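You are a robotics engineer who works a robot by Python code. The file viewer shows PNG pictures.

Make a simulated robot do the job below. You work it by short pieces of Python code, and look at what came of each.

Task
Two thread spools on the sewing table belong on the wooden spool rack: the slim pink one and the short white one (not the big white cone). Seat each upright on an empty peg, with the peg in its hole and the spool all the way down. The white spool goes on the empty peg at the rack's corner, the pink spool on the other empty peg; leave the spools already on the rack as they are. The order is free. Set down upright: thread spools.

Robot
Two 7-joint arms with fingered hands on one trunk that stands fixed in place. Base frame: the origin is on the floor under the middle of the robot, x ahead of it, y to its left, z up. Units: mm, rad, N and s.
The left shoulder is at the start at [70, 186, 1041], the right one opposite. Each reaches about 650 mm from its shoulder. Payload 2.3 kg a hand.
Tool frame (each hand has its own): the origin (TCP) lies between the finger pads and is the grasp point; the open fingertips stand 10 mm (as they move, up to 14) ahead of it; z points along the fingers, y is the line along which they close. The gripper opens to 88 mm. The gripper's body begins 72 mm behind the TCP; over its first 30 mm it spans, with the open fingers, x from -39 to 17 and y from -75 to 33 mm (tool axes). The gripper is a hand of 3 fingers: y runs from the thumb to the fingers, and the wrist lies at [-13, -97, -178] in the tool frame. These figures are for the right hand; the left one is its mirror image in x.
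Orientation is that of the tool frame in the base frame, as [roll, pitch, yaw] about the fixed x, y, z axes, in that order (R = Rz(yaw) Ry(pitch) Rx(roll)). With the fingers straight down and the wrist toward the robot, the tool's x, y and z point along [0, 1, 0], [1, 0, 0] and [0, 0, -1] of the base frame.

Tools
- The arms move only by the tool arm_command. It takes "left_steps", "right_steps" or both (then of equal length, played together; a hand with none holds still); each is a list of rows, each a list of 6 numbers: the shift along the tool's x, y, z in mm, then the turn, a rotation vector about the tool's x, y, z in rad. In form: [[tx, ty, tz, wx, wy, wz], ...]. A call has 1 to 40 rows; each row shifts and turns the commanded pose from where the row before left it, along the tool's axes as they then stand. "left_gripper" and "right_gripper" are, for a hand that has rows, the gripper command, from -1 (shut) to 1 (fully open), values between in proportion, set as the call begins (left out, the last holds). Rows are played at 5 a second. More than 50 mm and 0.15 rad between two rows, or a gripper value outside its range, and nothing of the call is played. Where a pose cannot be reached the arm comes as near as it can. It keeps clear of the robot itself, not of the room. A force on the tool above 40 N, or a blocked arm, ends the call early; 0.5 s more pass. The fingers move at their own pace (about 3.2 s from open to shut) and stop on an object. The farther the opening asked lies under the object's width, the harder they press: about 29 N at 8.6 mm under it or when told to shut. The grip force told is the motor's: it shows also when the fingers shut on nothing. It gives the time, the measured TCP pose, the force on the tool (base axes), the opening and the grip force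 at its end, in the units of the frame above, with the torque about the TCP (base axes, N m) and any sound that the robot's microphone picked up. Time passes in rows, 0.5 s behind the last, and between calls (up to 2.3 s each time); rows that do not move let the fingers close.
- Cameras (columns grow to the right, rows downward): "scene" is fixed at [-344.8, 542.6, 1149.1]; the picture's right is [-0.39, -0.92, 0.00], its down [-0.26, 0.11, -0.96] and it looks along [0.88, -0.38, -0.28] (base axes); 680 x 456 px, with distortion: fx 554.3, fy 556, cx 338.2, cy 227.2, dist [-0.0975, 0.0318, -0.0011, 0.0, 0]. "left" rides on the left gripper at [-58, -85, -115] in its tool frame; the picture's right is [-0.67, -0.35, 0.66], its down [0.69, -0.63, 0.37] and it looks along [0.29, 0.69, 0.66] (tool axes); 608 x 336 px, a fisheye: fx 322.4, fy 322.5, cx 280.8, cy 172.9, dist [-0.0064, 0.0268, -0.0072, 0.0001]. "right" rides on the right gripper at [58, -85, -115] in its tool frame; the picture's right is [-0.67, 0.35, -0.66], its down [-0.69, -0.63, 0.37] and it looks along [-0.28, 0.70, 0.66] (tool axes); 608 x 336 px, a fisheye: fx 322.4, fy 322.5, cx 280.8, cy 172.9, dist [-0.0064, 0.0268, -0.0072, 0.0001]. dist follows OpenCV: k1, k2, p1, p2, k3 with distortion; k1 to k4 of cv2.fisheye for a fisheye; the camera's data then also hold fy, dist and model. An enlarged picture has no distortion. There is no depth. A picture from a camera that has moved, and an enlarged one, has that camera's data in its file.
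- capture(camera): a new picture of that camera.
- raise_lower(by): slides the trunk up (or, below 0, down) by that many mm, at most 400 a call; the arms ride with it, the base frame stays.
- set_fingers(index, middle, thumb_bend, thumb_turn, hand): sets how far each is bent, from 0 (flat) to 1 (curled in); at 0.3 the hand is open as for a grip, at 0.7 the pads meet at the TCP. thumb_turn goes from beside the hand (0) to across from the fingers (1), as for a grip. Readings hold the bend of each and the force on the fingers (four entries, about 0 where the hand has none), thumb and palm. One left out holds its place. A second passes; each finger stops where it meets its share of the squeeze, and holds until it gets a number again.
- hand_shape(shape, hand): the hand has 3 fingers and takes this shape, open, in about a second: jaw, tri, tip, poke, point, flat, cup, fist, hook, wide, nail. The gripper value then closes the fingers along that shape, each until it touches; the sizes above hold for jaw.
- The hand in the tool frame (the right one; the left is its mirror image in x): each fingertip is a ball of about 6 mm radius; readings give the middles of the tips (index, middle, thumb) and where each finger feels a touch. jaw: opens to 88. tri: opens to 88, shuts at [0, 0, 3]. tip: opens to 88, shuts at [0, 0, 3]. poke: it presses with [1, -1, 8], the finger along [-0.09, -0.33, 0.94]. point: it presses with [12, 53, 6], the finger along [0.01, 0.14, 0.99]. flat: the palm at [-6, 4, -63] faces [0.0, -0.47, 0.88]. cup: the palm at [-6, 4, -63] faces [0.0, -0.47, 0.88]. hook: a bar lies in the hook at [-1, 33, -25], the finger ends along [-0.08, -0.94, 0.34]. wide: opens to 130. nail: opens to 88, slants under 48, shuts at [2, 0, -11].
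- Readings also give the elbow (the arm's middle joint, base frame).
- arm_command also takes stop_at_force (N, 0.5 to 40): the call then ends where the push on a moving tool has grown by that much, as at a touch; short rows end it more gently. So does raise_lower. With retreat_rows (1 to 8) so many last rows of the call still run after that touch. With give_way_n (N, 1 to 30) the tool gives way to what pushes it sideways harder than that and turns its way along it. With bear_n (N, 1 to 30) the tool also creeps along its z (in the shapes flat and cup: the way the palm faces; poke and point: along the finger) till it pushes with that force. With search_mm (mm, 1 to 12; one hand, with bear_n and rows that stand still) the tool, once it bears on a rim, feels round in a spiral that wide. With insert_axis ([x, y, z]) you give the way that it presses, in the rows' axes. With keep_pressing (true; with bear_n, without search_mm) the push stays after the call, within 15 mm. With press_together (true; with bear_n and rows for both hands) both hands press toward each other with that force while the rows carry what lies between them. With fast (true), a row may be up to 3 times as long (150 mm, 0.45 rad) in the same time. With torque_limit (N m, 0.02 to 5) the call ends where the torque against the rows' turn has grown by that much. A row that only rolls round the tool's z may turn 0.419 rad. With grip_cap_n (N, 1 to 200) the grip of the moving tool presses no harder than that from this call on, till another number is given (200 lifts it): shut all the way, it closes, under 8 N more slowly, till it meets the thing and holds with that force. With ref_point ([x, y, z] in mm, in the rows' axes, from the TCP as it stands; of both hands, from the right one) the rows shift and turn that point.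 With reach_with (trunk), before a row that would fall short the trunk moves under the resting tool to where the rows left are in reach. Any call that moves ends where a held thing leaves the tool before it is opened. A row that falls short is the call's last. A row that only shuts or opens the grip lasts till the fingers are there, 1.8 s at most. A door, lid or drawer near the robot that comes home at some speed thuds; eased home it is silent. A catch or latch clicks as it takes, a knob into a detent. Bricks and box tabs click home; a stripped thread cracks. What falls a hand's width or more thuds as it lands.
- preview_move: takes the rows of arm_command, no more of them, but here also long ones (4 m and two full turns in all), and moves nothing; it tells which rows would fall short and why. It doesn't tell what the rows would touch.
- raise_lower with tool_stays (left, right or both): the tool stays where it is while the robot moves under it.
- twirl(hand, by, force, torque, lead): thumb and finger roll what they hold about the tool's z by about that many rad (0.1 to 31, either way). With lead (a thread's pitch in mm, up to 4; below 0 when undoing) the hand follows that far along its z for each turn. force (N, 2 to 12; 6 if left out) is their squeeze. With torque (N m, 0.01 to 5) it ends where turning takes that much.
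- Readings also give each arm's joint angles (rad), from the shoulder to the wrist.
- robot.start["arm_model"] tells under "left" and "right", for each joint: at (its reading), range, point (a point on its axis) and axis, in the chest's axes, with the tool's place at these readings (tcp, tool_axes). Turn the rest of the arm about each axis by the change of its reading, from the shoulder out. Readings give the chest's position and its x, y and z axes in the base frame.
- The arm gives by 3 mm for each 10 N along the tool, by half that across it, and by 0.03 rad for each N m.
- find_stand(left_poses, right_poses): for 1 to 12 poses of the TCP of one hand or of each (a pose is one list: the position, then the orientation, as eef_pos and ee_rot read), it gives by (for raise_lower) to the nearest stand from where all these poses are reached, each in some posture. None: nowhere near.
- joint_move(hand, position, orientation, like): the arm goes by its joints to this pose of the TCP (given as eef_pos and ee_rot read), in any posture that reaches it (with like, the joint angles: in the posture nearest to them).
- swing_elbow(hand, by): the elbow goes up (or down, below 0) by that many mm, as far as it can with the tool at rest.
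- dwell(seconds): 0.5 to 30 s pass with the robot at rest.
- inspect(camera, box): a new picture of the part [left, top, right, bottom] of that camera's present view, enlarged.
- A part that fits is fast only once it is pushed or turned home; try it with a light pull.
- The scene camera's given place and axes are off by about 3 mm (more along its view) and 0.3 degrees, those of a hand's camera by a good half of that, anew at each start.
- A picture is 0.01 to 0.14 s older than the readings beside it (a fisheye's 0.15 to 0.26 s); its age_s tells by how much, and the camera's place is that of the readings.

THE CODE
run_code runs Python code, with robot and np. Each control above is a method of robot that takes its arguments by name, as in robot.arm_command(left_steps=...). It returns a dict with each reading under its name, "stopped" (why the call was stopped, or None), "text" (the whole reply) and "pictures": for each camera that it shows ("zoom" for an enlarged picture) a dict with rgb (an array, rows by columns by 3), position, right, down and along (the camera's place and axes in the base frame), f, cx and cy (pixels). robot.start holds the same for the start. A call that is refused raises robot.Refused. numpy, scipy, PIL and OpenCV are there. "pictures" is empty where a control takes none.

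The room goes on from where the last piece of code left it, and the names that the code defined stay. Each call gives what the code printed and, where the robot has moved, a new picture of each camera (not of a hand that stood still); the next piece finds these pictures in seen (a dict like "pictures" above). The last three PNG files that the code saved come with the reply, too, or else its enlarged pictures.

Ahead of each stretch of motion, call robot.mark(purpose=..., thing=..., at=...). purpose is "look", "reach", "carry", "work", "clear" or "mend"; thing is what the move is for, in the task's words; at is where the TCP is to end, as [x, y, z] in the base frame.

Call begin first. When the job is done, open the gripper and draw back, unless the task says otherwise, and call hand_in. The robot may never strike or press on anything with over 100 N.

Request:
begin()

```text
The code runs in /workdir/runs/start0.
time_s: 0.0
left_eef_pos: [280.3, 358.6, 988.5]
left_ee_rot: [-3.14, 0.001, 1.57]
left_force: [0.6, -0.2, 0.3]
left_wrist_torque: [-0.02, 0.05, 0.0]
left_finger_gap: 87.6
left_grip_force: 0.1
left_shape: jaw
left_bend: [0.3, 0.3, 0.3, 0.97]
left_finger forces: [0.0, 0.1, 0.0, 0.0, 0.1, 0.0]
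left_fingertips: [[-5.0, 49.1, 2.3], [8.8, 49.6, 2.6], [0.2, -50.3, 1.6]]
left_joint angles: [2.635, -0.175, -1.408, 2.159, -1.874, 1.279, 1.236]
left_elbow: [186.5, 168.5, 1237.5]
right_eef_pos: [324.5, 54.8, 1057.5]
right_ee_rot: [-3.14, 0.003, 1.572]
right_force: [0.1, 0.4, -0.1]
right_wrist_torque: [0.0, 0.0, -0.01]
right_finger_gap: 87.7
right_grip_force: 0.1
right_shape: jaw
right_bend: [0.3, 0.3, 0.3, 0.97]
right_finger forces: [0.0, 0.0, 0.1, 0.0, 0.0, 0.1]
right_fingertips: [[4.6, 48.6, 1.8], [-9.1, 50.0, 2.8], [0.5, -50.4, 0.7]]
right_joint angles: [2.559, 0.033, 1.487, 1.621, 1.908, 1.485, -1.583]
right_elbow: [197.2, -171.4, 1232.4]
trunk travel left (down, up): [-599.0, 241.0]
chest position: [3.2, 1.7, 1040.4]
chest axes: [[1.0, 0.0004, -0.0033], [-0.0004, 1.0, -0.002], [0.0033, 0.002, 1.0]]
at 0 s; pictures: scene, right, left
```

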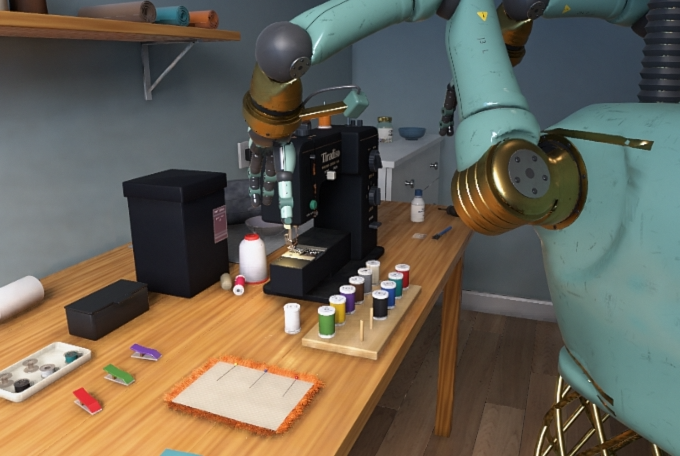

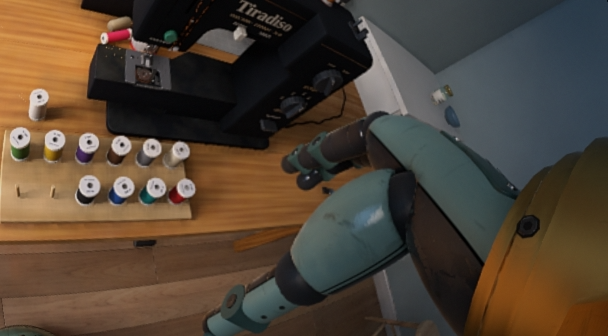

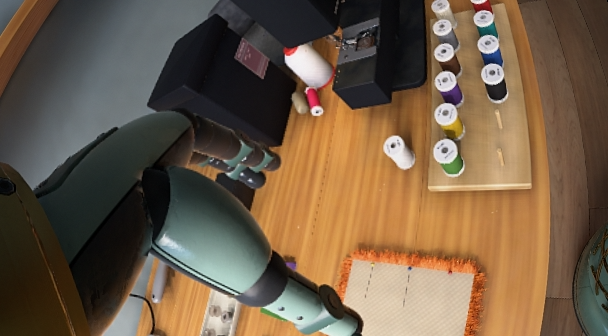

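```python
import cv2, json
from PIL import Image
S=robot.start
print(S.keys())
for k,p in S['pictures'].items():
    print(k,{a:(b if a!='rgb' else b.shape) for a,b in p.items()})
print(S['arm_model'])
z1=robot.inspect(camera='scene',box=[200,220,320,310])['pictures']['zoom']
z2=robot.inspect(camera='scene',box=[270,250,430,370])['pictures']['zoom']
z3=robot.inspect(camera='left',box=[270,40,370,130])['pictures']['zoom']
for z in (z1,z2,z3): print({a:(b if a!='rgb' else b.shape) for a,b in z.items()})
```

```text
dict_keys(['stopped', 'text', 'time_s', 'left_eef_pos', 'left_ee_rot', 'left_force', 'left_wrist_torque', 'left_finger_gap', 'left_grip_force', 'left_shape', 'left_bend', 'left_finger forces', 'left_fingertips', 'left_joint angles', 'left_elbow', 'right_eef_pos', 'right_ee_rot', 'right_force', 'right_wrist_torque', 'right_finger_gap', 'right_grip_force', 'right_shape', 'right_bend', 'right_finger forces', 'right_fingertips', 'right_joint angles', 'right_elbow', 'trunk travel left (down, up)', 'chest position', 'chest axes', 'pictures', 'arm_model'])
scene {'position': array([-344.8,  542.6, 1149.1]), 'right': array([-0.3943, -0.919 ,  0.    ]), 'down': array([-0.2555,  0.1096, -0.9606]), 'along': array([ 0.8827, -0.3787, -0.2781]), 'f': 554.3, 'cx': 338.2, 'cy': 227.2, 'fy': 556.0, 'dist': array([-0.0975,  0.0318, -0.0011,  0.    ,  0.    ]), 'model': 'radial', 'age_s': 0.051, 'rgb': (456, 680, 3)}
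right {'position': array([ 239.7,  114.3, 1174.3]), 'right': array([ 0.3489, -0.6697,  0.6556]), 'down': array([-0.6304, -0.6853, -0.3645]), 'along': array([ 0.6934, -0.2862, -0.6613]), 'f': 322.4, 'cx': 280.8, 'cy': 172.9, 'fy': 322.5, 'dist': array([-0.0064,  0.0268, -0.0072,  0.0001]), 'model': 'fisheye', 'age_s': 0.236, 'rgb': (336, 608, 3)}
left {'position': array([ 196.2,  301. , 1105. ]), 'right': array([-0.3485, -0.672 , -0.6534]), 'down': array([-0.6308,  0.6838, -0.3668]), 'along': array([ 0.6933,  0.2843, -0.6622]), 'f': 322.4, 'cx': 280.8, 'cy': 172.9, 'fy': 322.5, 'dist': array([-0.0064,  0.0268, -0.0072,  0.0001]), 'model': 'fisheye', 'age_s': 0.201, 'rgb': (336, 608, 3)}
{'left': {'at': [2.63475, -0.17453, -1.40813, 2.15845, -1.87518, 1.2795, 1.23587], 'range': [[-1.15192, 2.96706], [-0.40143, 2.56563], [-2.56563, 2.56563], [0.03491, 2.51327], [-2.86234, 2.86234], [-2.00713, 2.00713], [-3.00197, 3.00197]], 'point': [[66.6, 130.1, 0.2], [66.6, 183.9, 0.3], [99.2, 171.8, 59.5], [180.5, 166.1, 199.3], [187.3, 236.4, 188.6], [176.3, 366.5, 128.8], [209.6, 366.6, 85.0]], 'axis': [[0.0, -1.0, -0.002], [-0.8759, -0.001, 0.4825], [-0.4752, 0.1753, -0.8622], [-0.8508, 0.1585, 0.5011], [0.0766, -0.9058, 0.4167], [-0.751, -0.3273, -0.5735], [-0.6063, -0.0025, 0.7953]], 'slides': [False, False, False, False, False, False, False], 'tcp': [274.1, 354.4, -48.6], 'tool_axes': [[-0.0004, 1.0, 0.0029], [1.0, 0.0004, 0.0056], [0.0056, 0.0029, -1.0]]}, 'right': {'at': [2.55813, 0.03368, 1.4865, 1.62124, 1.90712, 1.48493, -1.58266], 'range': [[-1.15192, 2.96706], [-0.40143, 2.56563], [-2.56563, 2.56563], [0.03491, 2.51327], [-2.86234, 2.86234], [-2.00713, 2.00713], [-3.00197, 3.00197]], 'point': [[66.6, -134.3, -0.3], [66.6, -188.0, -0.4], [104.2, -190.4, 56.9], [194.0, -173.2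, 190.4], [210.8, -105.5, 205.7], [219.6, 37.6, 197.3], [252.9, 37.8, 153.6]], 'axis': [[0.0, -1.0, -0.002], [0.8364, 0.0011, -0.5482], [0.5479, -0.0353, 0.8358], [-0.8318, 0.083, 0.5488], [0.061, 0.9964, -0.0583], [-0.7952, 0.0132, -0.6062], [0.6063, 0.0025, -0.7953]], 'slides': [False, False, False, False, False, False, False], 'tcp': [317.4, 50.9, 20.1], 'tool_axes': [[-0.0004, 1.0, 0.0028], [1.0, 0.0004, 0.0056], [0.0056, 0.0028, -1.0]]}}
{'position': array([-344.8,  542.6, 1149.1]), 'right': array([-0.3943, -0.919 ,  0.    ]), 'down': array([-0.2555,  0.1096, -0.9606]), 'along': array([ 0.8827, -0.3787, -0.2781]), 'f': 2791.4, 'cx': 736.8, 'cy': 36.0, 'age_s': 0.051, 'rgb': (455, 680, 3)}
{'position': array([-344.8,  542.6, 1149.1]), 'right': array([-0.3943, -0.919 ,  0.    ]), 'down': array([-0.2555,  0.1096, -0.9606]), 'along': array([ 0.8827, -0.3787, -0.2781]), 'f': 2085.6, 'cx': 295.0, 'cy': -85.7, 'age_s': 0.051, 'rgb': (455, 680, 3)}
{'position': array([ 196.2,  301. , 1105. ]), 'right': array([-0.3485, -0.672 , -0.6534]), 'down': array([-0.6308,  0.6838, -0.3668]), 'along': array([ 0.6933,  0.2843, -0.6622]), 'f': 1800.1, 'cx': 64.2, 'cy': 829.0, 'age_s': 0.201, 'rgb': (608, 608, 3)}
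at 0 s; pictures: 002_zoom.png, 003_zoom.png, 004_zoom.png
```

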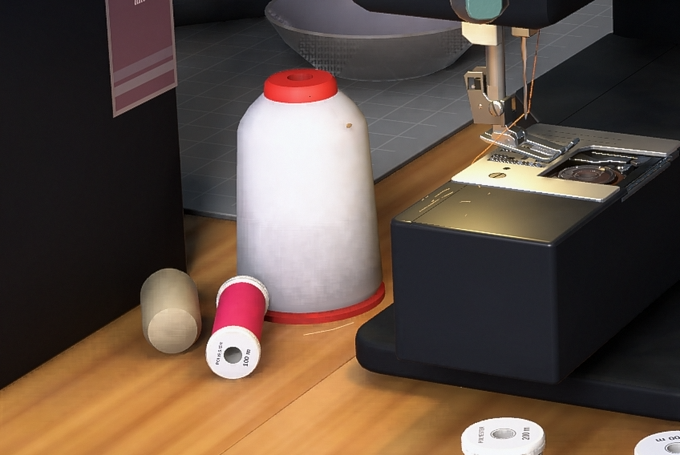

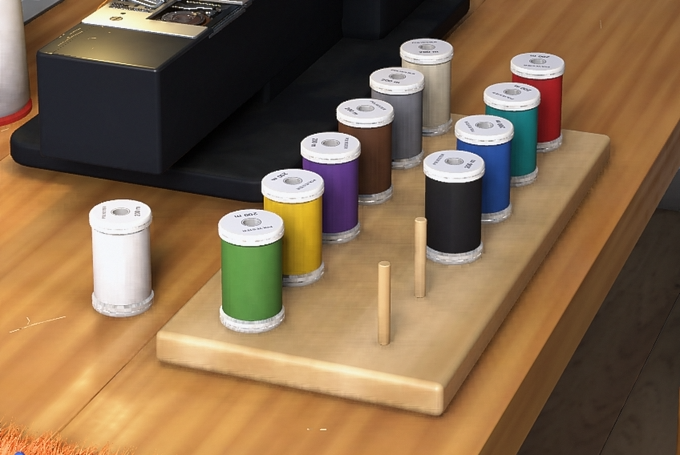

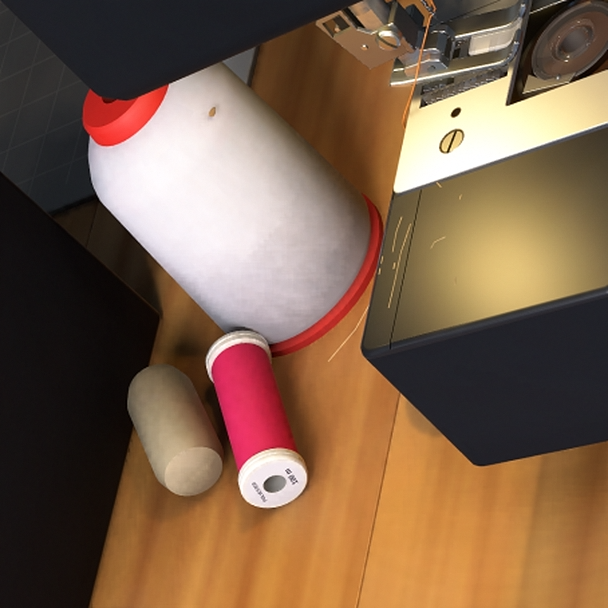

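```python
def ray(p,u,v):
    if p.get('model')=='fisheye':
        K=np.array([[p['f'],0,p['cx']],[0,p['fy'],p['cy']],[0,0,1]])
        x,y=cv2.fisheye.undistortPoints(np.array([[[u,v]]],float),K,np.array(p['dist'],float))[0,0]
    elif p.get('model')=='radial':
        K=np.array([[p['f'],0,p['cx']],[0,p['fy'],p['cy']],[0,0,1]])
        x,y=cv2.undistortPoints(np.array([[[u,v]]],float),K,np.array(p['dist'],float))[0,0]
    else:
        x=(u-p['cx'])/p['f'];y=(v-p['cy'])/p.get('fy',p['f'])
    d=x*np.array(p['right'])+y*np.array(p['down'])+np.array(p['along'])
    return np.array(p['position'],float),d/np.linalg.norm(d)
def tri(*obs):
    A=np.zeros((3,3));b=np.zeros(3);rs=[ray(*o) for o in obs]
    for o,d in rs:
        M=np.eye(3)-np.outer(d,d);A+=M;b+=M@o
    P=np.linalg.solve(A,b)
    return P.round(1),[round(float(np.linalg.norm(np.cross(P-o,d))),1) for o,d in rs]
def onz(p,u,v,z):
    o,d=ray(p,u,v);return (o+d*(z-o[2])/d[2]).round(1)
def proj(p,P):
    P=np.atleast_2d(np.array(P,float))-p['position']
    X=np.stack([P@p['right'],P@p['down'],P@p['along']],1)
    K=np.array([[p['f'],0,p['cx']],[0,p.get('fy',p['f']),p['cy']],[0,0,1]])
    if p.get('model')=='fisheye':
        return cv2.fisheye.projectPoints(X[None],np.zeros(3),np.zeros(3),K,np.array(p['dist'],float))[0][0]
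    if p.get('model')=='radial':
        return cv2.projectPoints(X,np.zeros(3),np.zeros(3),K,np.array(p['dist'],float))[0][:,0]
    return (X@K.T)[:,:2]/X[:,2:]
def zoom(c,box): return robot.inspect(camera=c,box=box)['pictures']['zoom']
z4=zoom('right',[85,0,165,70])
z5=zoom('right',[0,80,110,230])
z6=zoom('left',[375,75,535,205])
```

```text
at 0 s; pictures: 005_zoom.png, 006_zoom.png, 007_zoom.png
```

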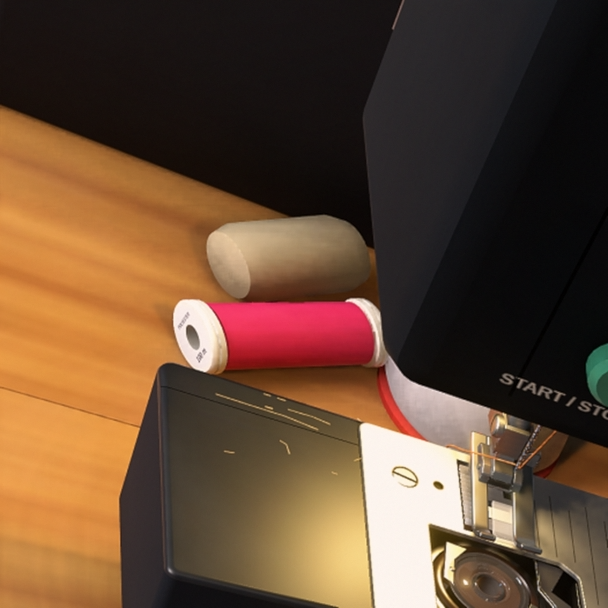

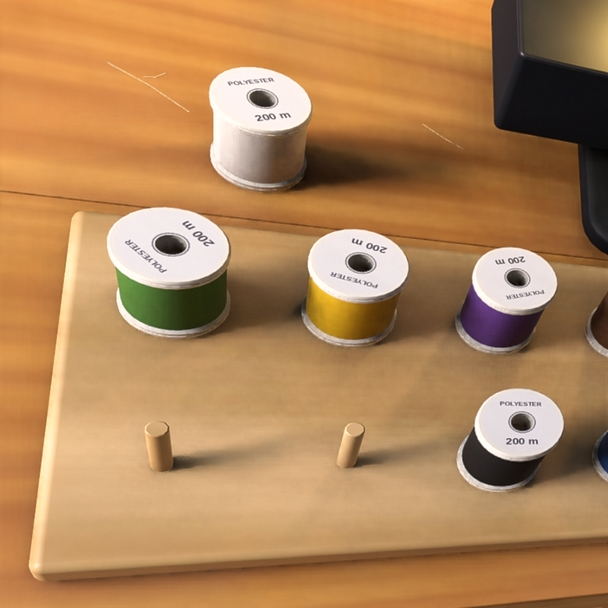

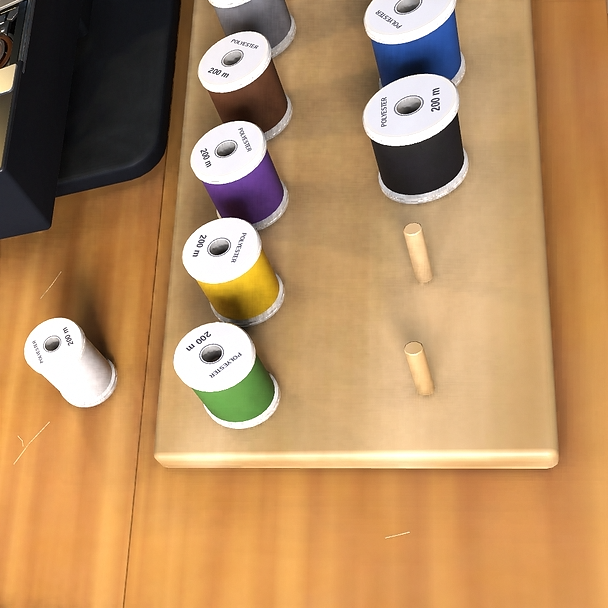

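```python
print('white top',tri((z2,121,211),(z5,262,98),(z6,52,343)))
print('green top',tri((z2,252,222),(z5,171,244),(z6,211,354)))
print('yellow top',tri((z2,293,181),(z5,361,263),(z6,219,247)))
print('purple top',tri((z2,331,142),(z5,517,278),(z6,226,149)))
print('black top',tri((z2,454,162),(z5,522,422),(z6,408,105)))
print('peg1 top',tri((z2,384,264),(z5,157,429),(z6,413,348)))
print('peg2 top',tri((z2,420.5,220),(z5,354,429),(z6,413,230)))
print('peg1 bot',tri((z2,384,342),(z5,161,464),(z6,425,390)))
print('peg2 bot',tri((z2,419.5,295),(z5,346,461),(z6,424,278)))
print('pink near',tri((z1,233,355),(z3,274,484),(z4,193,337)))
print('beige near',tri((z1,172,331),(z3,192,471),(z4,229,266)))
print('rack corner',tri((z2,441,389),(z5,33,568),(z6,555,452)))
print('rack corner2',tri((z2,158,334),(z5,76,213),(z6,156,453)))
print('bed corner far',tri((z1,392,221),(z3,364,349),(z4,162,366)))
print('bed screw',tri((z1,498,176),(z3,452,141),(z4,405,477)))
print('cone top',tri((z1,301,76),(z3,112,93)))
```

```text
white top (array([420.6, 293.9, 789.7]), [1.5, 1.5, 1.7])
green top (array([360. , 259.2, 803.7]), [1.3, 1.6, 1.5])
yellow top (array([391.5, 227.8, 803.5]), [1.4, 1.6, 2.0])
purple top (array([422.4, 196.6, 804.2]), [1.5, 1.4, 2.1])
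black top (array([382.9, 156.7, 803.9]), [1.7, 1.6, 2.7])
peg1 top (array([320.1, 219.5, 795.5]), [1.2, 1.4, 2.1])
peg2 top (array([351.1, 188.3, 795.7]), [1.4, 1.5, 2.2])
peg1 bot (array([319.7, 219.5, 762.1]), [1.0, 1.4, 1.7])
peg2 bot (array([351.2, 188.2, 761.9]), [1.2, 1.5, 2.0])
pink near (array([596.7, 339.9, 756.3]), [2.2, 2.1, 1.0])
beige near (array([627. , 355.6, 756.9]), [2.3, 2.5, 1.0])
rack corner (array([281. , 214.2, 760.7]), [1.5, 2.2, 2.7])
rack corner2 (array([365. , 297.3, 760.3]), [1.3, 1.8, 2.3])
bed corner far (array([524.2, 297.9, 826.5]), [2.1, 2.9, 1.5])
bed screw (array([551.8, 251.2, 827.7]), [2.3, 2.5, 1.4])
cone top (array([670.4, 292.5, 836.1]), [2.7, 2.7])
at 0 s; pictures: none, as the robot has not moved
```

```python
z7=zoom('scene',[110,100,400,310])
z8=zoom('left',[140,0,400,200])
z9=zoom('right',[60,0,330,170])
```

```text
at 0 s; pictures: 008_zoom.png, 009_zoom.png, 010_zoom.png
```

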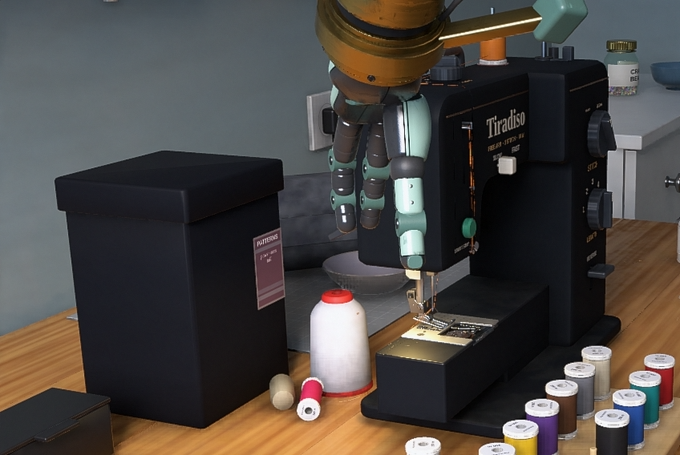

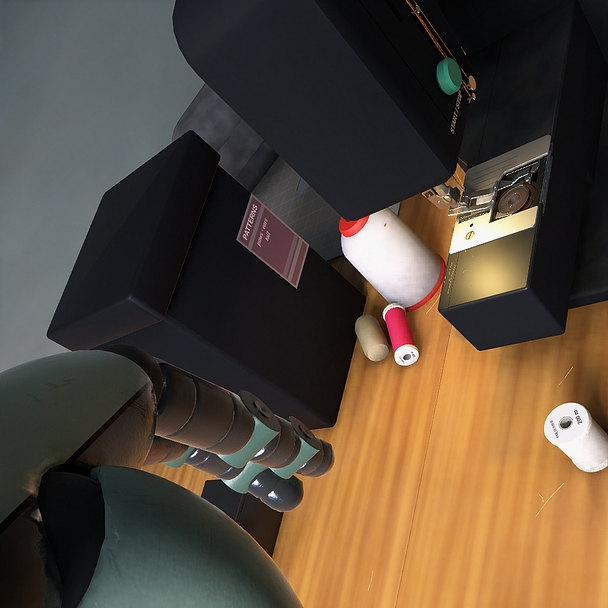

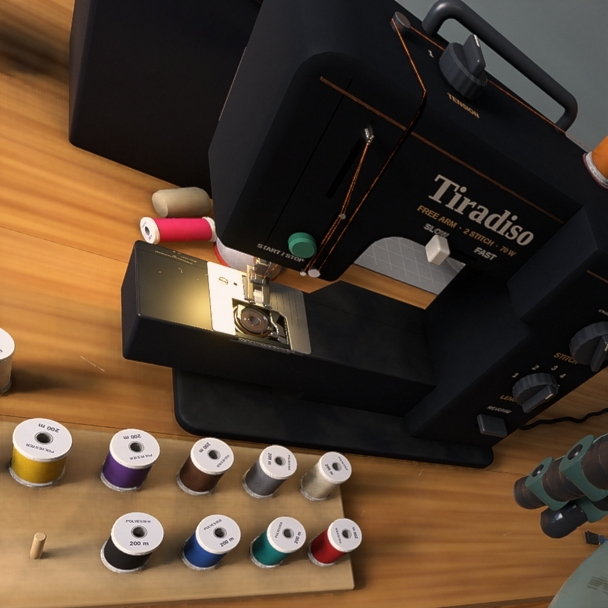

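```python
from scipy.optimize import least_squares
from scipy.spatial.transform import Rotation as Rot
cam_of={}
for z,c in ((z1,0),(z2,0),(z7,0),(z3,1),(z6,1),(z8,1),(z4,2),(z5,2),(z9,2)): cam_of[id(z)]=c
OB={'white':((z2,121,211),(z5,262,98),(z6,52,343)),
'green':((z2,252,222),(z5,171,244),(z6,211,354)),
'yellow':((z2,293,181),(z5,361,263),(z6,219,247)),
'purple':((z2,331,142),(z5,517,278),(z6,226,149)),
'black':((z2,454,162),(z5,522,422),(z6,408,105)),
'peg1':((z2,384,264),(z5,157,429),(z6,413,348)),
'peg2':((z2,420.5,220),(z5,354,429),(z6,413,230)),
'peg1b':((z2,384,342),(z5,161,464),(z6,425,390)),
'peg2b':((z2,419.5,295),(z5,346,461),(z6,424,278)),
'pink':((z1,233,355),(z3,274,484),(z4,193,337)),
'beige':((z1,172,331),(z3,192,471),(z4,229,266)),
'bedc':((z1,392,221),(z3,364,349),(z4,162,366)),
'screw':((z1,498,176),(z3,452,141),(z4,405,477)),
'button':((z7,470,228),(z8,450,75),(z9,302,246)),
}
names=list(OB)
def adj(p,x):
    R=Rot.from_rotvec(x[3:6]).as_matrix();q=dict(p)
    q['position']=np.array(p['position'])+x[:3]
    for k in('right','down','along'):q[k]=R@np.array(p[k])
    return q
def res(x):
    r=[]
    for c in range(3):
        s=1 if c==0 else .6
        r+=list(x[6*c:6*c+3]/(3*s))+list(x[6*c+3:6*c+6]/(np.radians(.3)*s))
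    for i,n in enumerate(names):
        P=x[18+3*i:21+3*i]
        for z,u,v in OB[n]:
            c=cam_of[id(z)]
            r+=list((proj(adj(z,x[6*c:6*c+6]),P)[0]-[u,v])/1.0)
    return np.array(r)
x0=np.concatenate([np.zeros(18)]+[tri(*OB[n])[0] for n in names])
sol=least_squares(res,x0,x_scale='jac');X=sol.x
print(X[:18].reshape(3,6).round(4),np.sqrt(np.mean(sol.fun[18:]**2)))
PT={n:X[18+3*i:21+3*i] for i,n in enumerate(names)}
for n in names:print(n,PT[n].round(1))
def A(z):c=cam_of[id(z)];return adj(z,X[6*c:6*c+6])
def T(*obs):return tri(*[(A(z),u,v) for z,u,v in obs])
print('box near bottom',T((z7,202,428),(z8,333,427),(z9,70,145)))
print('box far bottom',T((z7,289,376),(z3,161,316)))
print('box lid near top',T((z7,186,190),(z8,133,295)))
print('box lid right top',T((z7,282,159),(z8,191,130)))
print('box lid left top',T((z7,55,179),(z8,47,337)))
print('bed near top',T((z7,444,364),(z8,528,288),(z9,138,316)))
print('bed near bot',T((z7,445,421),(z8,565,333),(z9,124,358)))
print('bed far bot',T((z1,395,358),(z3,478,465),(z4,119,497)))
print('head bottom front',T((z8,455,172),(z9,222,247)))
print('head bottom back',T((z7,358,258),(z8,345,218),(z9,209,152)))
for z,u,v in ((z3,238,352),(z1,243,298),(z4,372,333)): print('pink far',onz(A(z),u,v,PT['pink'][2]))
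for z,u,v in ((z3,155,388),(z4,352,252)): print('beige far',onz(A(z),u,v,PT['beige'][2]))
print('base corner',onz(A(z1),358,365,746),onz(A(z1),375,376,746))
```

```text
[[ 7.2530e-01 -1.3261e+00  2.6283e+00 -4.0000e-04 -2.5000e-03  4.0000e-04]
 [ 6.7680e-01  1.2194e+00 -2.4237e+00 -1.5000e-03 -2.0000e-04 -1.7000e-03]
 [-9.3780e-01 -7.4200e-01  1.4775e+00  1.6000e-03 -1.0000e-04  1.6000e-03]] 0.47091106201143457
white [417.3 293.7 795.3]
green [357.7 259.4 809. ]
yellow [388.7 228.3 808.8]
purple [419.4 197.4 809.4]
black [380.4 158.  808.9]
peg1 [318.3 220.  800.7]
peg2 [349.  189.2 800.8]
peg1b [318.1 220.1 767.6]
peg2b [349.2 189.1 767.4]
pink [591.4 339.1 762.2]
beige [621.5 354.6 762.8]
bedc [519.6 297.5 831.8]
screw [547.1 251.5 832.7]
button [530.5 212.8 924.3]
box near bottom (array([608.4, 425.9, 753.4]), [1.1, 0.8, 1.3])
box far bottom (array([697.9, 332.4, 755.5]), [0.4, 0.4])
box lid near top (array([602.8, 423.9, 958.4]), [1.2, 1.2])
box lid right top (array([696.7, 327.7, 961.1]), [0.4, 0.4])
box lid left top (array([691.9, 517.3, 958.8]), [0.6, 0.6])
bed near top (array([476.6, 255.7, 831.4]), [0.3, 0.1, 0.2])
bed near bot (array([476.3, 255.4, 783.1]), [0.9, 0.9, 0.5])
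bed far bot (array([519.1, 298.1, 781.6]), [0.9, 0.6, 0.4])
head bottom front (array([508.2, 242.9, 897.6]), [0.4, 0.4])
head bottom back (array([559.2, 297.9, 900.1]), [1.5, 1.0, 2.4])
pink far [645.1 321.6 762.2]
pink far [645.4 322.3 762.2]
pink far [644.8 322.4 762.2]
beige far [663.2 347.4 762.8]
beige far [663.7 347.1 762.8]
base corner [602.2 290.  746. ] [589.6 287.1 746. ]
at 0 s; pictures: none, as the robot has not moved
```

```python
h1=zoom('scene',[200,15,400,235])
h2=zoom('scene',[230,125,320,230])
h3=zoom('scene',[235,60,385,150])
```

```text
at 0 s; pictures: 011_zoom.png, 012_zoom.png, 013_zoom.png
```

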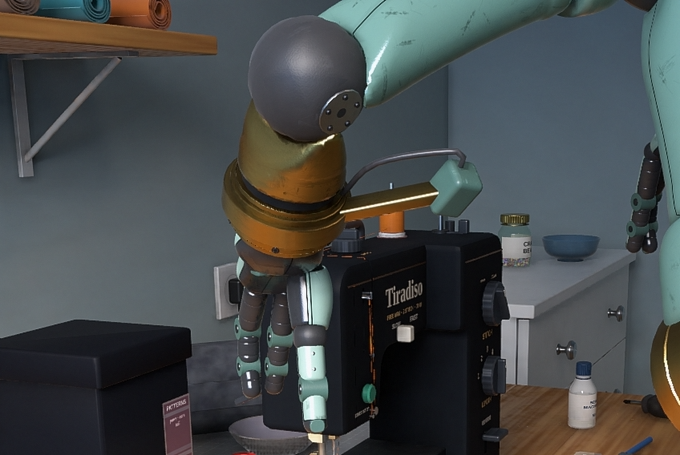

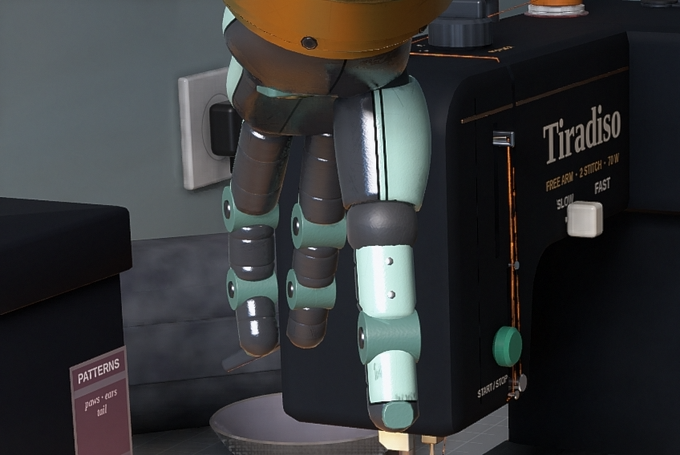

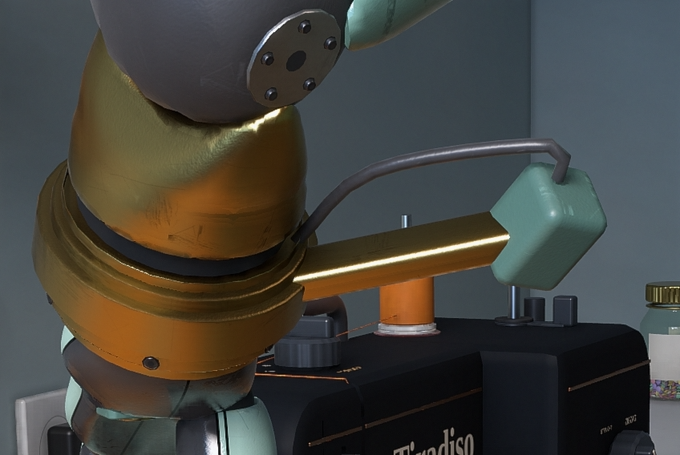

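```python
def Rm(rpy):return Rot.from_euler('xyz',rpy).as_matrix()
def pose(r,h='left'):return np.array(r[h+'_eef_pos'],float),Rm(r[h+'_ee_rot'])
Wt=np.array([13,-97,-178.]);mt=np.array([0,.602,.799])
def cap(a,b,r,n=6):return [list(np.array(a)*(1-t)+np.array(b)*t)+[r] for t in np.linspace(0,1,n)]
def handmodel(gap):
    h=gap/2+6;s=[]
    s+=[list(Wt)+[30]]
    e1=np.array([1,0,0.]);e2=np.cross(mt,e1)
    s+=cap(Wt+30*mt,Wt+55*mt,28,3)
    for d in (66,76,85):
        for t in np.linspace(0,2*np.pi,20,endpoint=False):
            s.append(list(Wt+d*mt+30*(np.cos(t)*e1+np.sin(t)*e2))+[4])
    s+=cap(Wt+95*mt,Wt+115*mt,24,3)
    cam=np.array([-58,-85,-115.]);al=np.array([.29,.69,.66])
    s+=[list(cam-al*13)+[17]]
    s+=cap(cam-al*13,Wt+72*mt+[-30,0,0],7,6)
    k=(50-h)
    s+=cap([0,-h,2],[-1,-47+k*.7,-20],7,4)+cap([-1,-47+k*.7,-20],[-3,-38+k*.35,-48],8.5,4)+cap([-4,-35+k*.25,-58],[-7,-28,-80],13,4)
    for x0,x1 in((-5,-10),(9,11)):
        s+=cap([x0,h,3],[x0,52-k*.7,-17],7,4)+cap([x0,52-k*.7,-17],[(x0+x1)/2,50-k*.35,-40],8.5,4)+cap([(x0+x1)/2,50-k*.35,-40],[x1,25,-72],10,5)
    s+=cap([6,10,-78],[8,-15,-85],22,3)
    return np.array(s)
def overlay(z,P,R,s,name):
    im=np.ascontiguousarray(z['rgb'].copy());W=P+s[:,:3]@R.T;uv=proj(z,W)
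    d=(W-z['position'])@z['along']
    for (u,v),r,dd in zip(uv,s[:,3],d):cv2.circle(im,(int(u),int(v)),int(r*z['f']/dd),(255,0,0),1)
    Image.fromarray(im).save(name)
P0,R0=pose(S)
for z in(h1,h2,h3):cam_of[id(z)]=0
overlay(A(h1),P0,R0,handmodel(88),'o1.png')
tips=np.c_[np.array(S['left_fingertips']),[6,6,6]]
overlay(A(h2),P0,R0,tips,'o2.png')
print(proj(h2,P0+tips[:,:3]@R0.T),proj(A(h2),P0+tips[:,:3]@R0.T))
L0=S['pictures']['left']
print(R0.T@(L0['position']-P0),R0.T@L0['right'],R0.T@L0['down'],R0.T@L0['along'])
overlay(z8,P0,R0,tips,'o3.png')
print(proj(z8,P0+tips[:,:3]@R0.T),proj(A(z8),P0+tips[:,:3]@R0.T))
```

```text
[[304.78956907 320.52682501]
 [259.05661004 325.42372906]
 [392.30324619 399.75812851]] [[302.72723639 336.14921644]
 [256.95789339 341.13232755]
 [389.81511005 416.75891881]]
[ -57.78342396  -84.23945044 -116.30825811] [-0.67162357 -0.34692261  0.65462531] [ 0.68366392 -0.63076043  0.36712157] [0.28551406 0.69412671 0.66081015]
[[318.34991589 463.84161382]
 [287.6979961  495.12950537]
 [475.4413634  811.9025558 ]] [[315.42140146 460.29620225]
 [284.41669144 492.10105099]
 [474.71031712 813.08492182]]
at 0 s; pictures: o1.png, o2.png, o3.png
```

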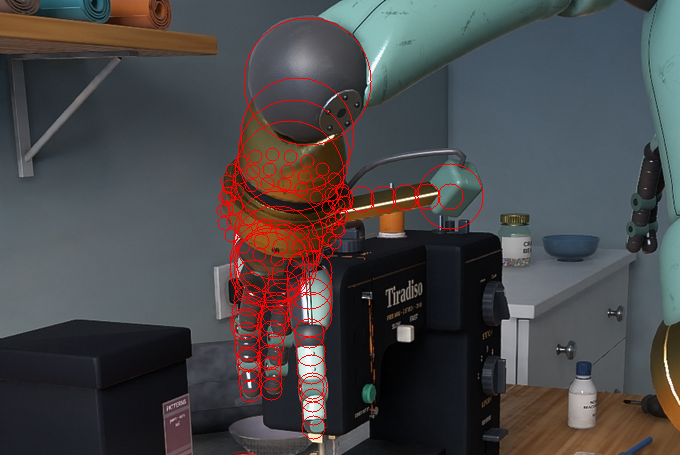

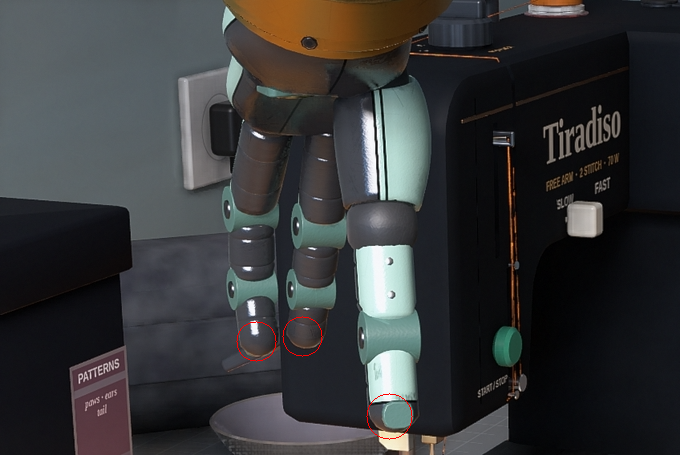

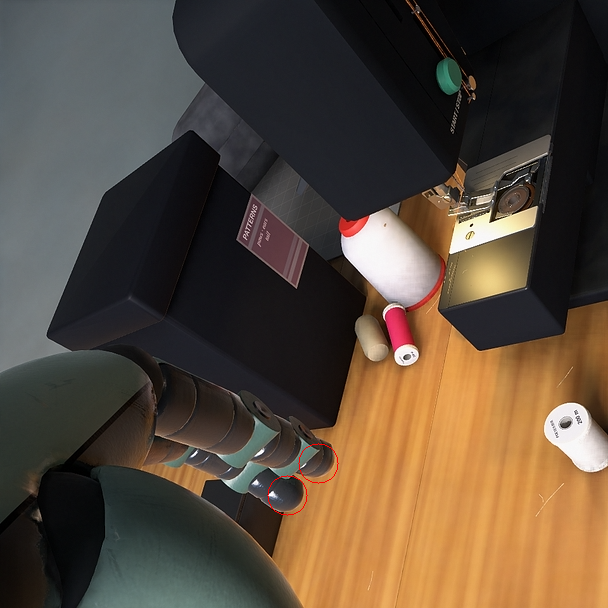

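```python
U=np.array([1,-1,0])/2**.5;Wd=np.array([1,1,0])/2**.5
def uw(P):P=np.atleast_2d(P);return np.c_[P@U,P@Wd,P[:,2]]
TZ=752.5
print('base corner',uw(onz(A(z1),357,358,TZ)),uw(onz(A(z1),375,376,TZ)),uw(onz(A(z9),180,430,TZ)))
print('cone',[onz(A(z1),u,v,TZ) for u,v in((384,297),(350,317),(310,324),(275,323))],[onz(A(z3),u,v,TZ) for u,v in((384,235),(362,295),(320,338),(275,357))])
print('smallbox',onz(A(z7),110,398,TZ+50),onz(S['pictures']['scene'],149,309,748),onz(S['pictures']['scene'],95,340,748))
BOX={'bed':([156,517,781],[420,579,833]),'head':([184,528,897],[300,607,1060]),'box':([126,725,750],[262,856,961]),
'base':([205,480,750],[560,632,768]),'needle':([200,535,830],[260,590,900]),'table':([-600,320,600],[900,1100,TZ]),
'rack':([46,349,750],[312,469,767.5])}
def sdbox(Q,lo,hi):
    d=np.maximum(np.array(lo)-Q,Q-np.array(hi));return np.linalg.norm(np.maximum(d,0),axis=1)+np.minimum(d.max(1),0)
def sdseg(P,a,b,r):
    a=np.array(a,float);b=np.array(b,float);t=np.clip((P-a)@(b-a)/((b-a)@(b-a)),0,1);return np.linalg.norm(P-a-t[:,None]*(b-a),axis=1)-r
def sdcyl(P,a,b,r):
    a=np.array(a,float);b=np.array(b,float);L=np.linalg.norm(b-a);e=(b-a)/L;t=(P-a)@e;rr=np.linalg.norm(P-a-t[:,None]*e,axis=1)
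    d=np.c_[rr-r,np.abs(t-L/2)-L/2];return np.linalg.norm(np.maximum(d,0),axis=1)+np.minimum(d.max(1),0)
CYL={'beige':([621.5,354.6,763],[663.5,347.2,763],12),'cone':([668,291,752],[668,291,842],30)}
for i in range(6):
    c=PT['green']+U*43.7*i;CYL['b%d'%i]=([c[0],c[1],767],[c[0],c[1],809],14)
for i in range(2,6):
    c=PT['peg1']+U*43.7*i;CYL['f%d'%i]=([c[0],c[1],767],[c[0],c[1],809],14)
def clear(P,R,gap,skiptips=True):
    s=handmodel(gap)
    if skiptips:s=s[s[:,2]<-10]
    W=P+s[:,:3]@R.T;Q=uw(W);o={}
    for k,(lo,hi) in BOX.items():
        d=sdbox(Q,lo,hi)-s[:,3];o[k]=(round(d.min()),tuple(s[d.argmin(),:3].round().astype(int).tolist()))
    for k,(a,b,r) in CYL.items():
        d=sdcyl(W,a,b,r)-s[:,3];o[k]=(round(d.min()),tuple(s[d.argmin(),:3].round().astype(int).tolist()))
    return sorted(o.items(),key=lambda t:t[1][0])
def Rg(yaw,th,roll=0):
    yaw,th,roll=np.radians([yaw,th,roll])
    z=np.array([np.cos(yaw)*np.cos(th),np.sin(yaw)*np.cos(th),-np.sin(th)]);y=np.array([-np.sin(yaw),np.cos(yaw),0]);x=np.cross(y,z)
    return Rot.from_rotvec(-roll*np.array([np.cos(yaw),np.sin(yaw),0])).as_matrix()@np.c_[x,y,z]
a=np.array([.953,-.302,0])
G=PT['pink']+a*9+[0,0,4]
for th in(25,35,45):
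  for psi in(0,-10,-20,-30):
    for roll in (0,15):
      print(th,psi,roll,clear(G,Rg(-17.6+psi,th,roll),36)[:4])
```

```text
base corner [[212.98056249 626.63802949 752.5       ]] [[200.46477247 612.14234047 752.5       ]] [[196.1514211  483.09535291 752.5       ]]
cone [array([649.4, 265.9, 752.5]), array([634.3, 283.8, 752.5]), array([633.3, 299.8, 752.5]), array([639.6, 311.8, 752.5])] [array([644.3, 268.6, 752.5]), array([632.5, 285.2, 752.5]), array([633.1, 302.2, 752.5]), array([642.7, 315.3, 752.5])]
smallbox [582.5 497.6 802.5] [588.7 500.4 748. ] [500.3 590.1 748. ]
25 0 0 [('table', (3, (9, 31, -10))), ('bed', (10, (4, -69, -93))), ('base', (10, (-1, -27, -13))), ('beige', (14, (-5, 31, -10)))]
25 0 15 [('table', (-5, (9, 31, -10))), ('base', (14, (-1, -27, -13))), ('beige', (14, (-5, 31, -10))), ('bed', (16, (4, -69, -93)))]
25 -10 0 [('table', (3, (9, 31, -10))), ('beige', (9, (-5, 31, -10))), ('base', (15, (-1, -27, -13))), ('box', (24, (-8, 41, -40)))]
25 -10 15 [('table', (-5, (9, 31, -10))), ('beige', (8, (-5, 31, -10))), ('base', (18, (-1, -27, -13))), ('box', (19, (-8, 41, -40)))]
25 -20 0 [('table', (3, (9, 31, -10))), ('beige', (4, (-5, 31, -10))), ('box', (17, (-8, 41, -40))), ('base', (20, (-1, -27, -13)))]
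25 -20 15 [('table', (-5, (9, 31, -10))), ('beige', (3, (-5, 31, -10))), ('box', (12, (-8, 41, -40))), ('base', (22, (-1, -27, -13)))]
25 -30 0 [('beige', (-2, (-5, 31, -10))), ('table', (3, (9, 31, -10))), ('box', (10, (10, 41, -40))), ('base', (24, (-1, -27, -13)))]
25 -30 15 [('table', (-5, (9, 31, -10))), ('beige', (-3, (-5, 31, -10))), ('box', (6, (-8, 41, -40))), ('base', (26, (-1, -27, -13)))]
35 0 0 [('head', (-1, (-62, -94, -124))), ('bed', (3, (-5, -65, -95))), ('table', (5, (9, 31, -10))), ('base', (9, (-1, -27, -13)))]
35 0 15 [('table', (-3, (9, 31, -10))), ('bed', (11, (4, -69, -93))), ('head', (12, (-62, -94, -124))), ('beige', (12, (-5, 31, -10)))]
35 -10 0 [('table', (5, (9, 31, -10))), ('beige', (8, (-5, 31, -10))), ('base', (14, (-1, -27, -13))), ('head', (17, (-62, -94, -124)))]
35 -10 15 [('table', (-3, (9, 31, -10))), ('beige', (7, (-5, 31, -10))), ('box', (16, (-8, 41, -40))), ('base', (18, (-1, -27, -13)))]
35 -20 0 [('beige', (2, (-5, 31, -10))), ('table', (5, (9, 31, -10))), ('box', (16, (-8, 41, -40))), ('base', (19, (-1, -27, -13)))]
35 -20 15 [('table', (-3, (9, 31, -10))), ('beige', (1, (-5, 31, -10))), ('box', (10, (-8, 41, -40))), ('base', (22, (-1, -27, -13)))]
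35 -30 0 [('beige', (-2, (-5, 31, -10))), ('table', (5, (9, 31, -10))), ('box', (10, (10, 41, -40))), ('base', (24, (-1, -27, -13)))]
35 -30 15 [('beige', (-4, (-5, 31, -10))), ('table', (-3, (9, 31, -10))), ('box', (5, (-8, 41, -40))), ('base', (26, (-1, -27, -13)))]
45 0 0 [('head', (-17, (-62, -94, -124))), ('needle', (-8, (-62, -94, -124))), ('bed', (-5, (4, -69, -93))), ('table', (8, (9, 31, -10)))]
45 0 15 [('head', (-7, (-62, -94, -124))), ('table', (0, (9, 31, -10))), ('bed', (8, (13, -70, -92))), ('beige', (10, (-5, 31, -10)))]
45 -10 0 [('head', (-6, (-62, -94, -124))), ('beige', (6, (-5, 31, -10))), ('bed', (8, (-5, -65, -95))), ('table', (8, (9, 31, -10)))]
45 -10 15 [('table', (0, (9, 31, -10))), ('head', (5, (-62, -94, -124))), ('beige', (5, (-5, 31, -10))), ('box', (14, (-8, 41, -40)))]
45 -20 0 [('beige', (1, (-5, 31, -10))), ('table', (8, (9, 31, -10))), ('head', (12, (-62, -94, -124))), ('box', (15, (-8, 41, -40)))]
45 -20 15 [('beige', (-1, (-5, 31, -10))), ('table', (0, (9, 31, -10))), ('box', (8, (-8, 41, -40))), ('head', (17, (-62, -94, -124)))]
45 -30 0 [('beige', (-3, (-5, 31, -10))), ('table', (8, (9, 31, -10))), ('box', (10, (10, 41, -40))), ('base', (23, (-1, -27, -13)))]
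45 -30 15 [('beige', (-6, (-5, 31, -10))), ('table', (0, (9, 31, -10))), ('box', (4, (-8, 41, -40))), ('base', (25, (-1, -27, -13)))]
at 0 s; pictures: none, as the robot has not moved
```

```python
def rpy(R):return Rot.from_matrix(R).as_euler('xyz')
def step(P,R,P2,R2):return list(R.T@(np.array(P2)-P))+list(Rot.from_matrix(R.T@R2).as_rotvec())
def rows_of(P,R,poses):
    rows=[]
    for P2,R2 in poses:
        rows.append([float(v) for v in step(P,R,P2,R2)]);P,R=np.array(P2,float),R2
    return rows
def Rdown(yaw):
    return Rot.from_euler('z',np.radians(yaw)).as_matrix()@np.array([[0,1,0],[1,0,0],[0,0,-1.]])
def Rplace(yaw,th):
    return Rdown(yaw)@Rot.from_euler('y',np.radians(th)).as_matrix()
Rgp=Rg(-25,30)
print('axis in tool',Rgp.T@a, Rplace(0,30).T@[0,0,-1])
for yw in(0,30,45,70):
    poses=[([418,294,840],Rdown(0)),([418,294,785],Rdown(0)),([418,294,860],Rdown(0)),([318,220,860],Rdown(0)),([318,220,800],Rdown(0)),([330,240,880],Rdown(0)),
       (G-Rgp[:,2]*100+[0,15,20],Rgp),(G,Rgp),(G-Rgp[:,2]*100+[0,15,30],Rgp),([349,189,880],Rplace(yw,30)),([349,189,815],Rplace(yw,30))]
    r=robot.preview_move(left_steps=rows_of(P0,R0,poses));print(yw,r['text'])
print(r.keys())
print(robot.find_stand(left_poses=[[float(v) for v in list(p)+list(rpy(R))] for p,R in poses])['text'])
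```

```text
axis in tool [-0.49567102  0.12905025  0.85852739] [-0.5        0.         0.8660254]
0 left hand would fall short: row 4, 5, 6 (row 4: joint 4 at its end (1 is at the shoulder); short by 29.0 mm and 0.0 rad; another posture of the arm reaches the last pose; with reach_with the robot looks for a place from which the rows are in reach)
left fingertips at the last pose, as now bent (base frame): [[398.0, 185.0, 812.0], [399.0, 197.0, 818.0], [299.0, 188.0, 815.0]]
30 left hand would fall short: row 4, 5, 6, 10 (row 4: joint 4 at its end (1 is at the shoulder); short by 29.0 mm and 0.0 rad; the last pose is in reach with the trunk moved by 50.0 mm; with reach_with the robot looks for a place from which the rows are in reach)
left fingertips at the last pose, as now bent (base frame): [[393.0, 210.0, 812.0], [387.0, 221.0, 818.0], [305.0, 163.0, 815.0]]
45 left hand would fall short: row 4, 5, 6 (row 4: joint 4 at its end (1 is at the shoulder); short by 29.0 mm and 0.0 rad; another posture of the arm reaches the last pose; with reach_with the robot looks for a place from which the rows are in reach)
left fingertips at the last pose, as now bent (base frame): [[386.0, 220.0, 812.0], [377.0, 230.0, 818.0], [313.0, 153.0, 815.0]]
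70 left hand would fall short: row 4, 5, 6, 10, 11 (row 4: joint 4 at its end (1 is at the shoulder); short by 29.0 mm and 0.0 rad; another posture of the arm reaches the last pose; with reach_with the robot looks for a place from which the rows are in reach)
left fingertips at the last pose, as now bent (base frame): [[368.0, 233.0, 812.0], [357.0, 238.0, 818.0], [331.0, 141.0, 815.0]]
dict_keys(['stopped', 'text', 'left hand would fall short', 'left fingertips at the last pose, as now bent (base frame)', 'pictures'])
by: -200.0
at 0 s; pictures: scene
```

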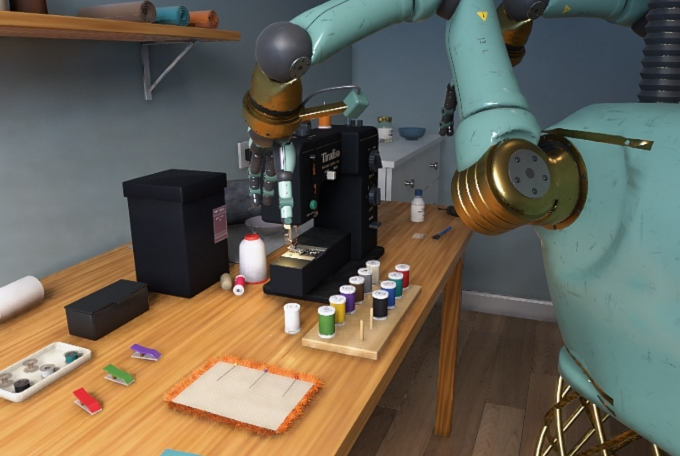

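```python
AM=S['arm_model']['left'];q_at=np.array(AM['at']);QR=np.array(AM['range']);JP=np.array(AM['point']);JA=np.array(AM['axis']);JA/=np.linalg.norm(JA,axis=1)[:,None]
CH=np.array(S['chest position']);CA=np.array(S['chest axes']).T
def fk(q,dz=0):
    R=np.eye(3);t=np.zeros(3);pts=[]
    for i in range(7):
        pts.append(R@JP[i]+t)
        Ri=Rot.from_rotvec(JA[i]*(q[i]-q_at[i])).as_matrix()
        t=t+R@(JP[i]-Ri@JP[i]);R=R@Ri
    o=CH+[0,0,dz]
    return CA@(R@np.array(AM['tcp'])+t)+o,CA@R@np.array(AM['tool_axes']).T,np.array(pts)@CA.T+o
print(fk(q_at)[0],P0,fk(q_at)[2][3])
def ik(P,R,q0,dz=0,w=.3):
    def f(q):
        p,r,_=fk(q,dz);m=np.minimum(q-QR[:,0],QR[:,1]-q)
        return np.r_[p-P,200*Rot.from_matrix(r.T@R).as_rotvec(),w*(q-q0),2*np.maximum(0,.3-m)]
    s=least_squares(f,np.clip(q0,QR[:,0]+1e-3,QR[:,1]-1e-3),bounds=(QR[:,0],QR[:,1]));return s.x,np.linalg.norm(s.fun[:6])
def interp(Pa,Ra,Pb,Rb,n):
    w=Rot.from_matrix(Ra.T@Rb).as_rotvec()
    return [(np.array(Pa)*(1-t)+np.array(Pb)*t,Ra@Rot.from_rotvec(w*t).as_matrix()) for t in np.arange(1,n+1)/n]
def track(poses,P,R,q,dz=0,n=5):
    for P2,R2 in poses:
        for p,r in interp(P,R,P2,R2,n):q,e=ik(p,r,q,dz)
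        P,R=P2,R2;print(np.round(P),q.round(2),round(e,1),'elbow',fk(q,dz)[2][3].round(),'wrist',fk(q,dz)[2][5].round())
    return q
base=[([418,294,840],Rdown(-30)),([418,294,785],Rdown(-30)),([418,294,860],Rdown(-40)),([318,220,860],Rdown(-60)),([318,220,800],Rdown(-60)),([330,240,880],Rdown(-55)),
       (G-Rgp[:,2]*100+[0,15,20],Rgp),(G,Rgp),(G-Rgp[:,2]*100+[0,15,30],Rgp)]
q=track(base,P0,R0,q_at)
for yw in(-120,-100,-80,0,15,30,45,70):
    print(yw);ex=[([349,189,870],Rplace(yw,30)),([349,189,815],Rplace(yw,30))]
    track(ex,*base[-1],q)
    print(robot.preview_move(left_steps=rows_of(P0,R0,base+ex))['text'].split('\n')[0])
```

```text
[276.99786 356.11244 990.18667] [280.3 358.6 988.5] [ 184.29125  168.2708  1238.77215]
[418 294 840] [ 2.17  0.03 -0.76  1.74 -1.51  1.07  0.94] 0.0 elbow [ 268.  208. 1154.] wrist [ 340.  353. 1018.]
[418 294 785] [ 2.    0.09 -0.67  1.68 -1.37  1.02  0.8 ] 0.0 elbow [ 283.  221. 1119.] wrist [340. 353. 963.]
[418 294 860] [ 2.18  0.04 -0.81  1.63 -1.65  1.2   0.94] 0.0 elbow [ 266.  212. 1157.] wrist [ 352.  366. 1038.]
[318 220 860] [ 2.4  -0.1  -0.72  2.18 -1.74  1.21  0.43] 0.0 elbow [ 237.  177. 1198.] wrist [ 281.  310. 1038.]
[318 220 800] [ 2.19  0.   -0.62  2.14 -1.56  1.13  0.24] 0.0 elbow [ 266.  199. 1158.] wrist [281. 310. 978.]
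[330 240 880] [ 2.43 -0.09 -0.8   2.11 -1.78  1.25  0.56] 0.0 elbow [ 232.  180. 1203.] wrist [ 285.  327. 1058.]
[522. 388. 836.] [ 2.01  0.54 -0.25  1.56 -0.42  0.81  1.42] 0.0 elbow [ 254.  309. 1101.] wrist [335. 368. 914.]
[600. 336. 766.] [ 1.5   0.32 -0.06  0.89 -0.13  0.55  1.41] 0.0 elbow [ 284.  260. 1003.] wrist [414. 316. 844.]
[522. 388. 846.] [ 2.05  0.54 -0.28  1.58 -0.42  0.79  1.43] 0.0 elbow [ 252.  308. 1110.] wrist [335. 368. 924.]
-120
[349 189 870] [ 2.37  0.02 -0.57  1.93  1.11 -1.35  2.74] 0.0 elbow [ 243.  203. 1191.] wrist [ 330.  312. 1030.]
[349 189 815] [ 2.18  0.07 -0.51  1.88  1.21 -1.27  2.61] 0.0 elbow [ 268.  214. 1153.] wrist [330. 312. 975.]
left hand would fall short: row 10 (row 10: the arm would meet the other arm; short by 159.0 mm and 1.868 rad; another posture of the arm reaches the last pose; with reach_with the robot looks for a place from which the rows are in reach)
-100
[349 189 870] [ 2.39 -0.12 -0.66  2.17 -1.7   1.34 -0.4 ] 0.0 elbow [ 239.  173. 1195.] wrist [ 289.  298. 1030.]
[349 189 815] [ 2.19 -0.03 -0.58  2.13 -1.56  1.28 -0.56] 0.0 elbow [ 267.  191. 1157.] wrist [289. 298. 975.]
every row is in reach
-80
[349 189 870] [ 2.51 -0.12 -0.56  2.39 -1.4   1.14 -0.36] 0.0 elbow [ 220.  170. 1214.] wrist [ 255.  271. 1030.]
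[349 189 815] [ 2.27 -0.03 -0.48  2.34 -1.21  1.17 -0.59] 0.0 elbow [ 259.  188. 1171.] wrist [255. 271. 975.]
every row is in reach
0
[349 189 870] [ 2.66 -0.12  0.37  2.43  1.19  0.76 -1.09] 0.0 elbow [ 193.  149. 1231.] wrist [ 252.  111. 1030.]
[349 189 815] [ 2.35 -0.1   0.36  2.38  0.99  0.97 -0.88] 0.0 elbow [ 247.  154. 1183.] wrist [252. 111. 975.]
left hand would fall short: row 10 (row 10: the arm would meet the other arm; short by 107.0 mm and 0.75 rad; another posture of the arm reaches the last pose; with reach_with the robot looks for a place from which the rows are in reach)
15
[349 189 870] [ 2.59 -0.11  0.44  2.27  1.56  0.9  -1.22] 0.0 elbow [ 207.  150. 1222.] wrist [ 276.   89. 1030.]
[349 189 815] [ 2.31 -0.1   0.43  2.22  1.34  1.02 -0.98] 0.0 elbow [ 252.  153. 1177.] wrist [276.  89. 975.]
left hand would fall short: row 10 (row 10: the arm would meet the other arm; short by 123.0 mm and 0.82 rad; the last pose is in reach with the trunk moved by 100.0 mm; with reach_with the robot looks for a place from which the rows are in reach)
30
[349 189 870] [ 2.51 -0.11  0.46  2.1   1.82  1.05 -1.27] 0.0 elbow [ 221.  150. 1210.] wrist [ 304.   73. 1030.]
[349 189 815] [ 2.25 -0.1   0.46  2.05  1.62  1.09 -1.06] 0.0 elbow [ 258.  152. 1167.] wrist [304.  73. 975.]
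left hand would fall short: row 10 (row 10: the arm would meet the other arm; short by 132.0 mm and 0.82 rad; the last pose is in reach with the trunk moved by 50.0 mm; with reach_with the robot looks for a place from which the rows are in reach)
45
[349 189 870] [ 2.43 -0.12  0.45  1.91 -1.12 -1.18  1.86] 0.0 elbow [ 234.  148. 1197.] wrist [ 336.   65. 1030.]
[349 189 815] [ 2.2  -0.1   0.45  1.87 -1.29 -1.18  2.04] 0.0 elbow [ 265.  152. 1156.] wrist [336.  65. 975.]
left hand would fall short: row 10 (row 10: the arm would meet the other arm; short by 143.0 mm and 0.873 rad; another posture of the arm reaches the last pose; with reach_with the robot looks for a place from which the rows are in reach)
70
[349 189 870] [ 2.29 -0.12  0.38  1.6  -0.84 -1.4   1.89] 0.0 elbow [ 254.  151. 1174.] wrist [ 389.   71. 1030.]
[349 189 815] [ 2.1  -0.1   0.39  1.56 -0.95 -1.35  2.02] 0.0 elbow [ 276.  154. 1136.] wrist [389.  71. 975.]
left hand would fall short: row 10 (row 10: the arm would meet the other arm; short by 159.0 mm and 0.942 rad; another posture of the arm reaches the last pose; with reach_with the robot looks for a place from which the rows are in reach)
at 0 s; pictures: scene
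```

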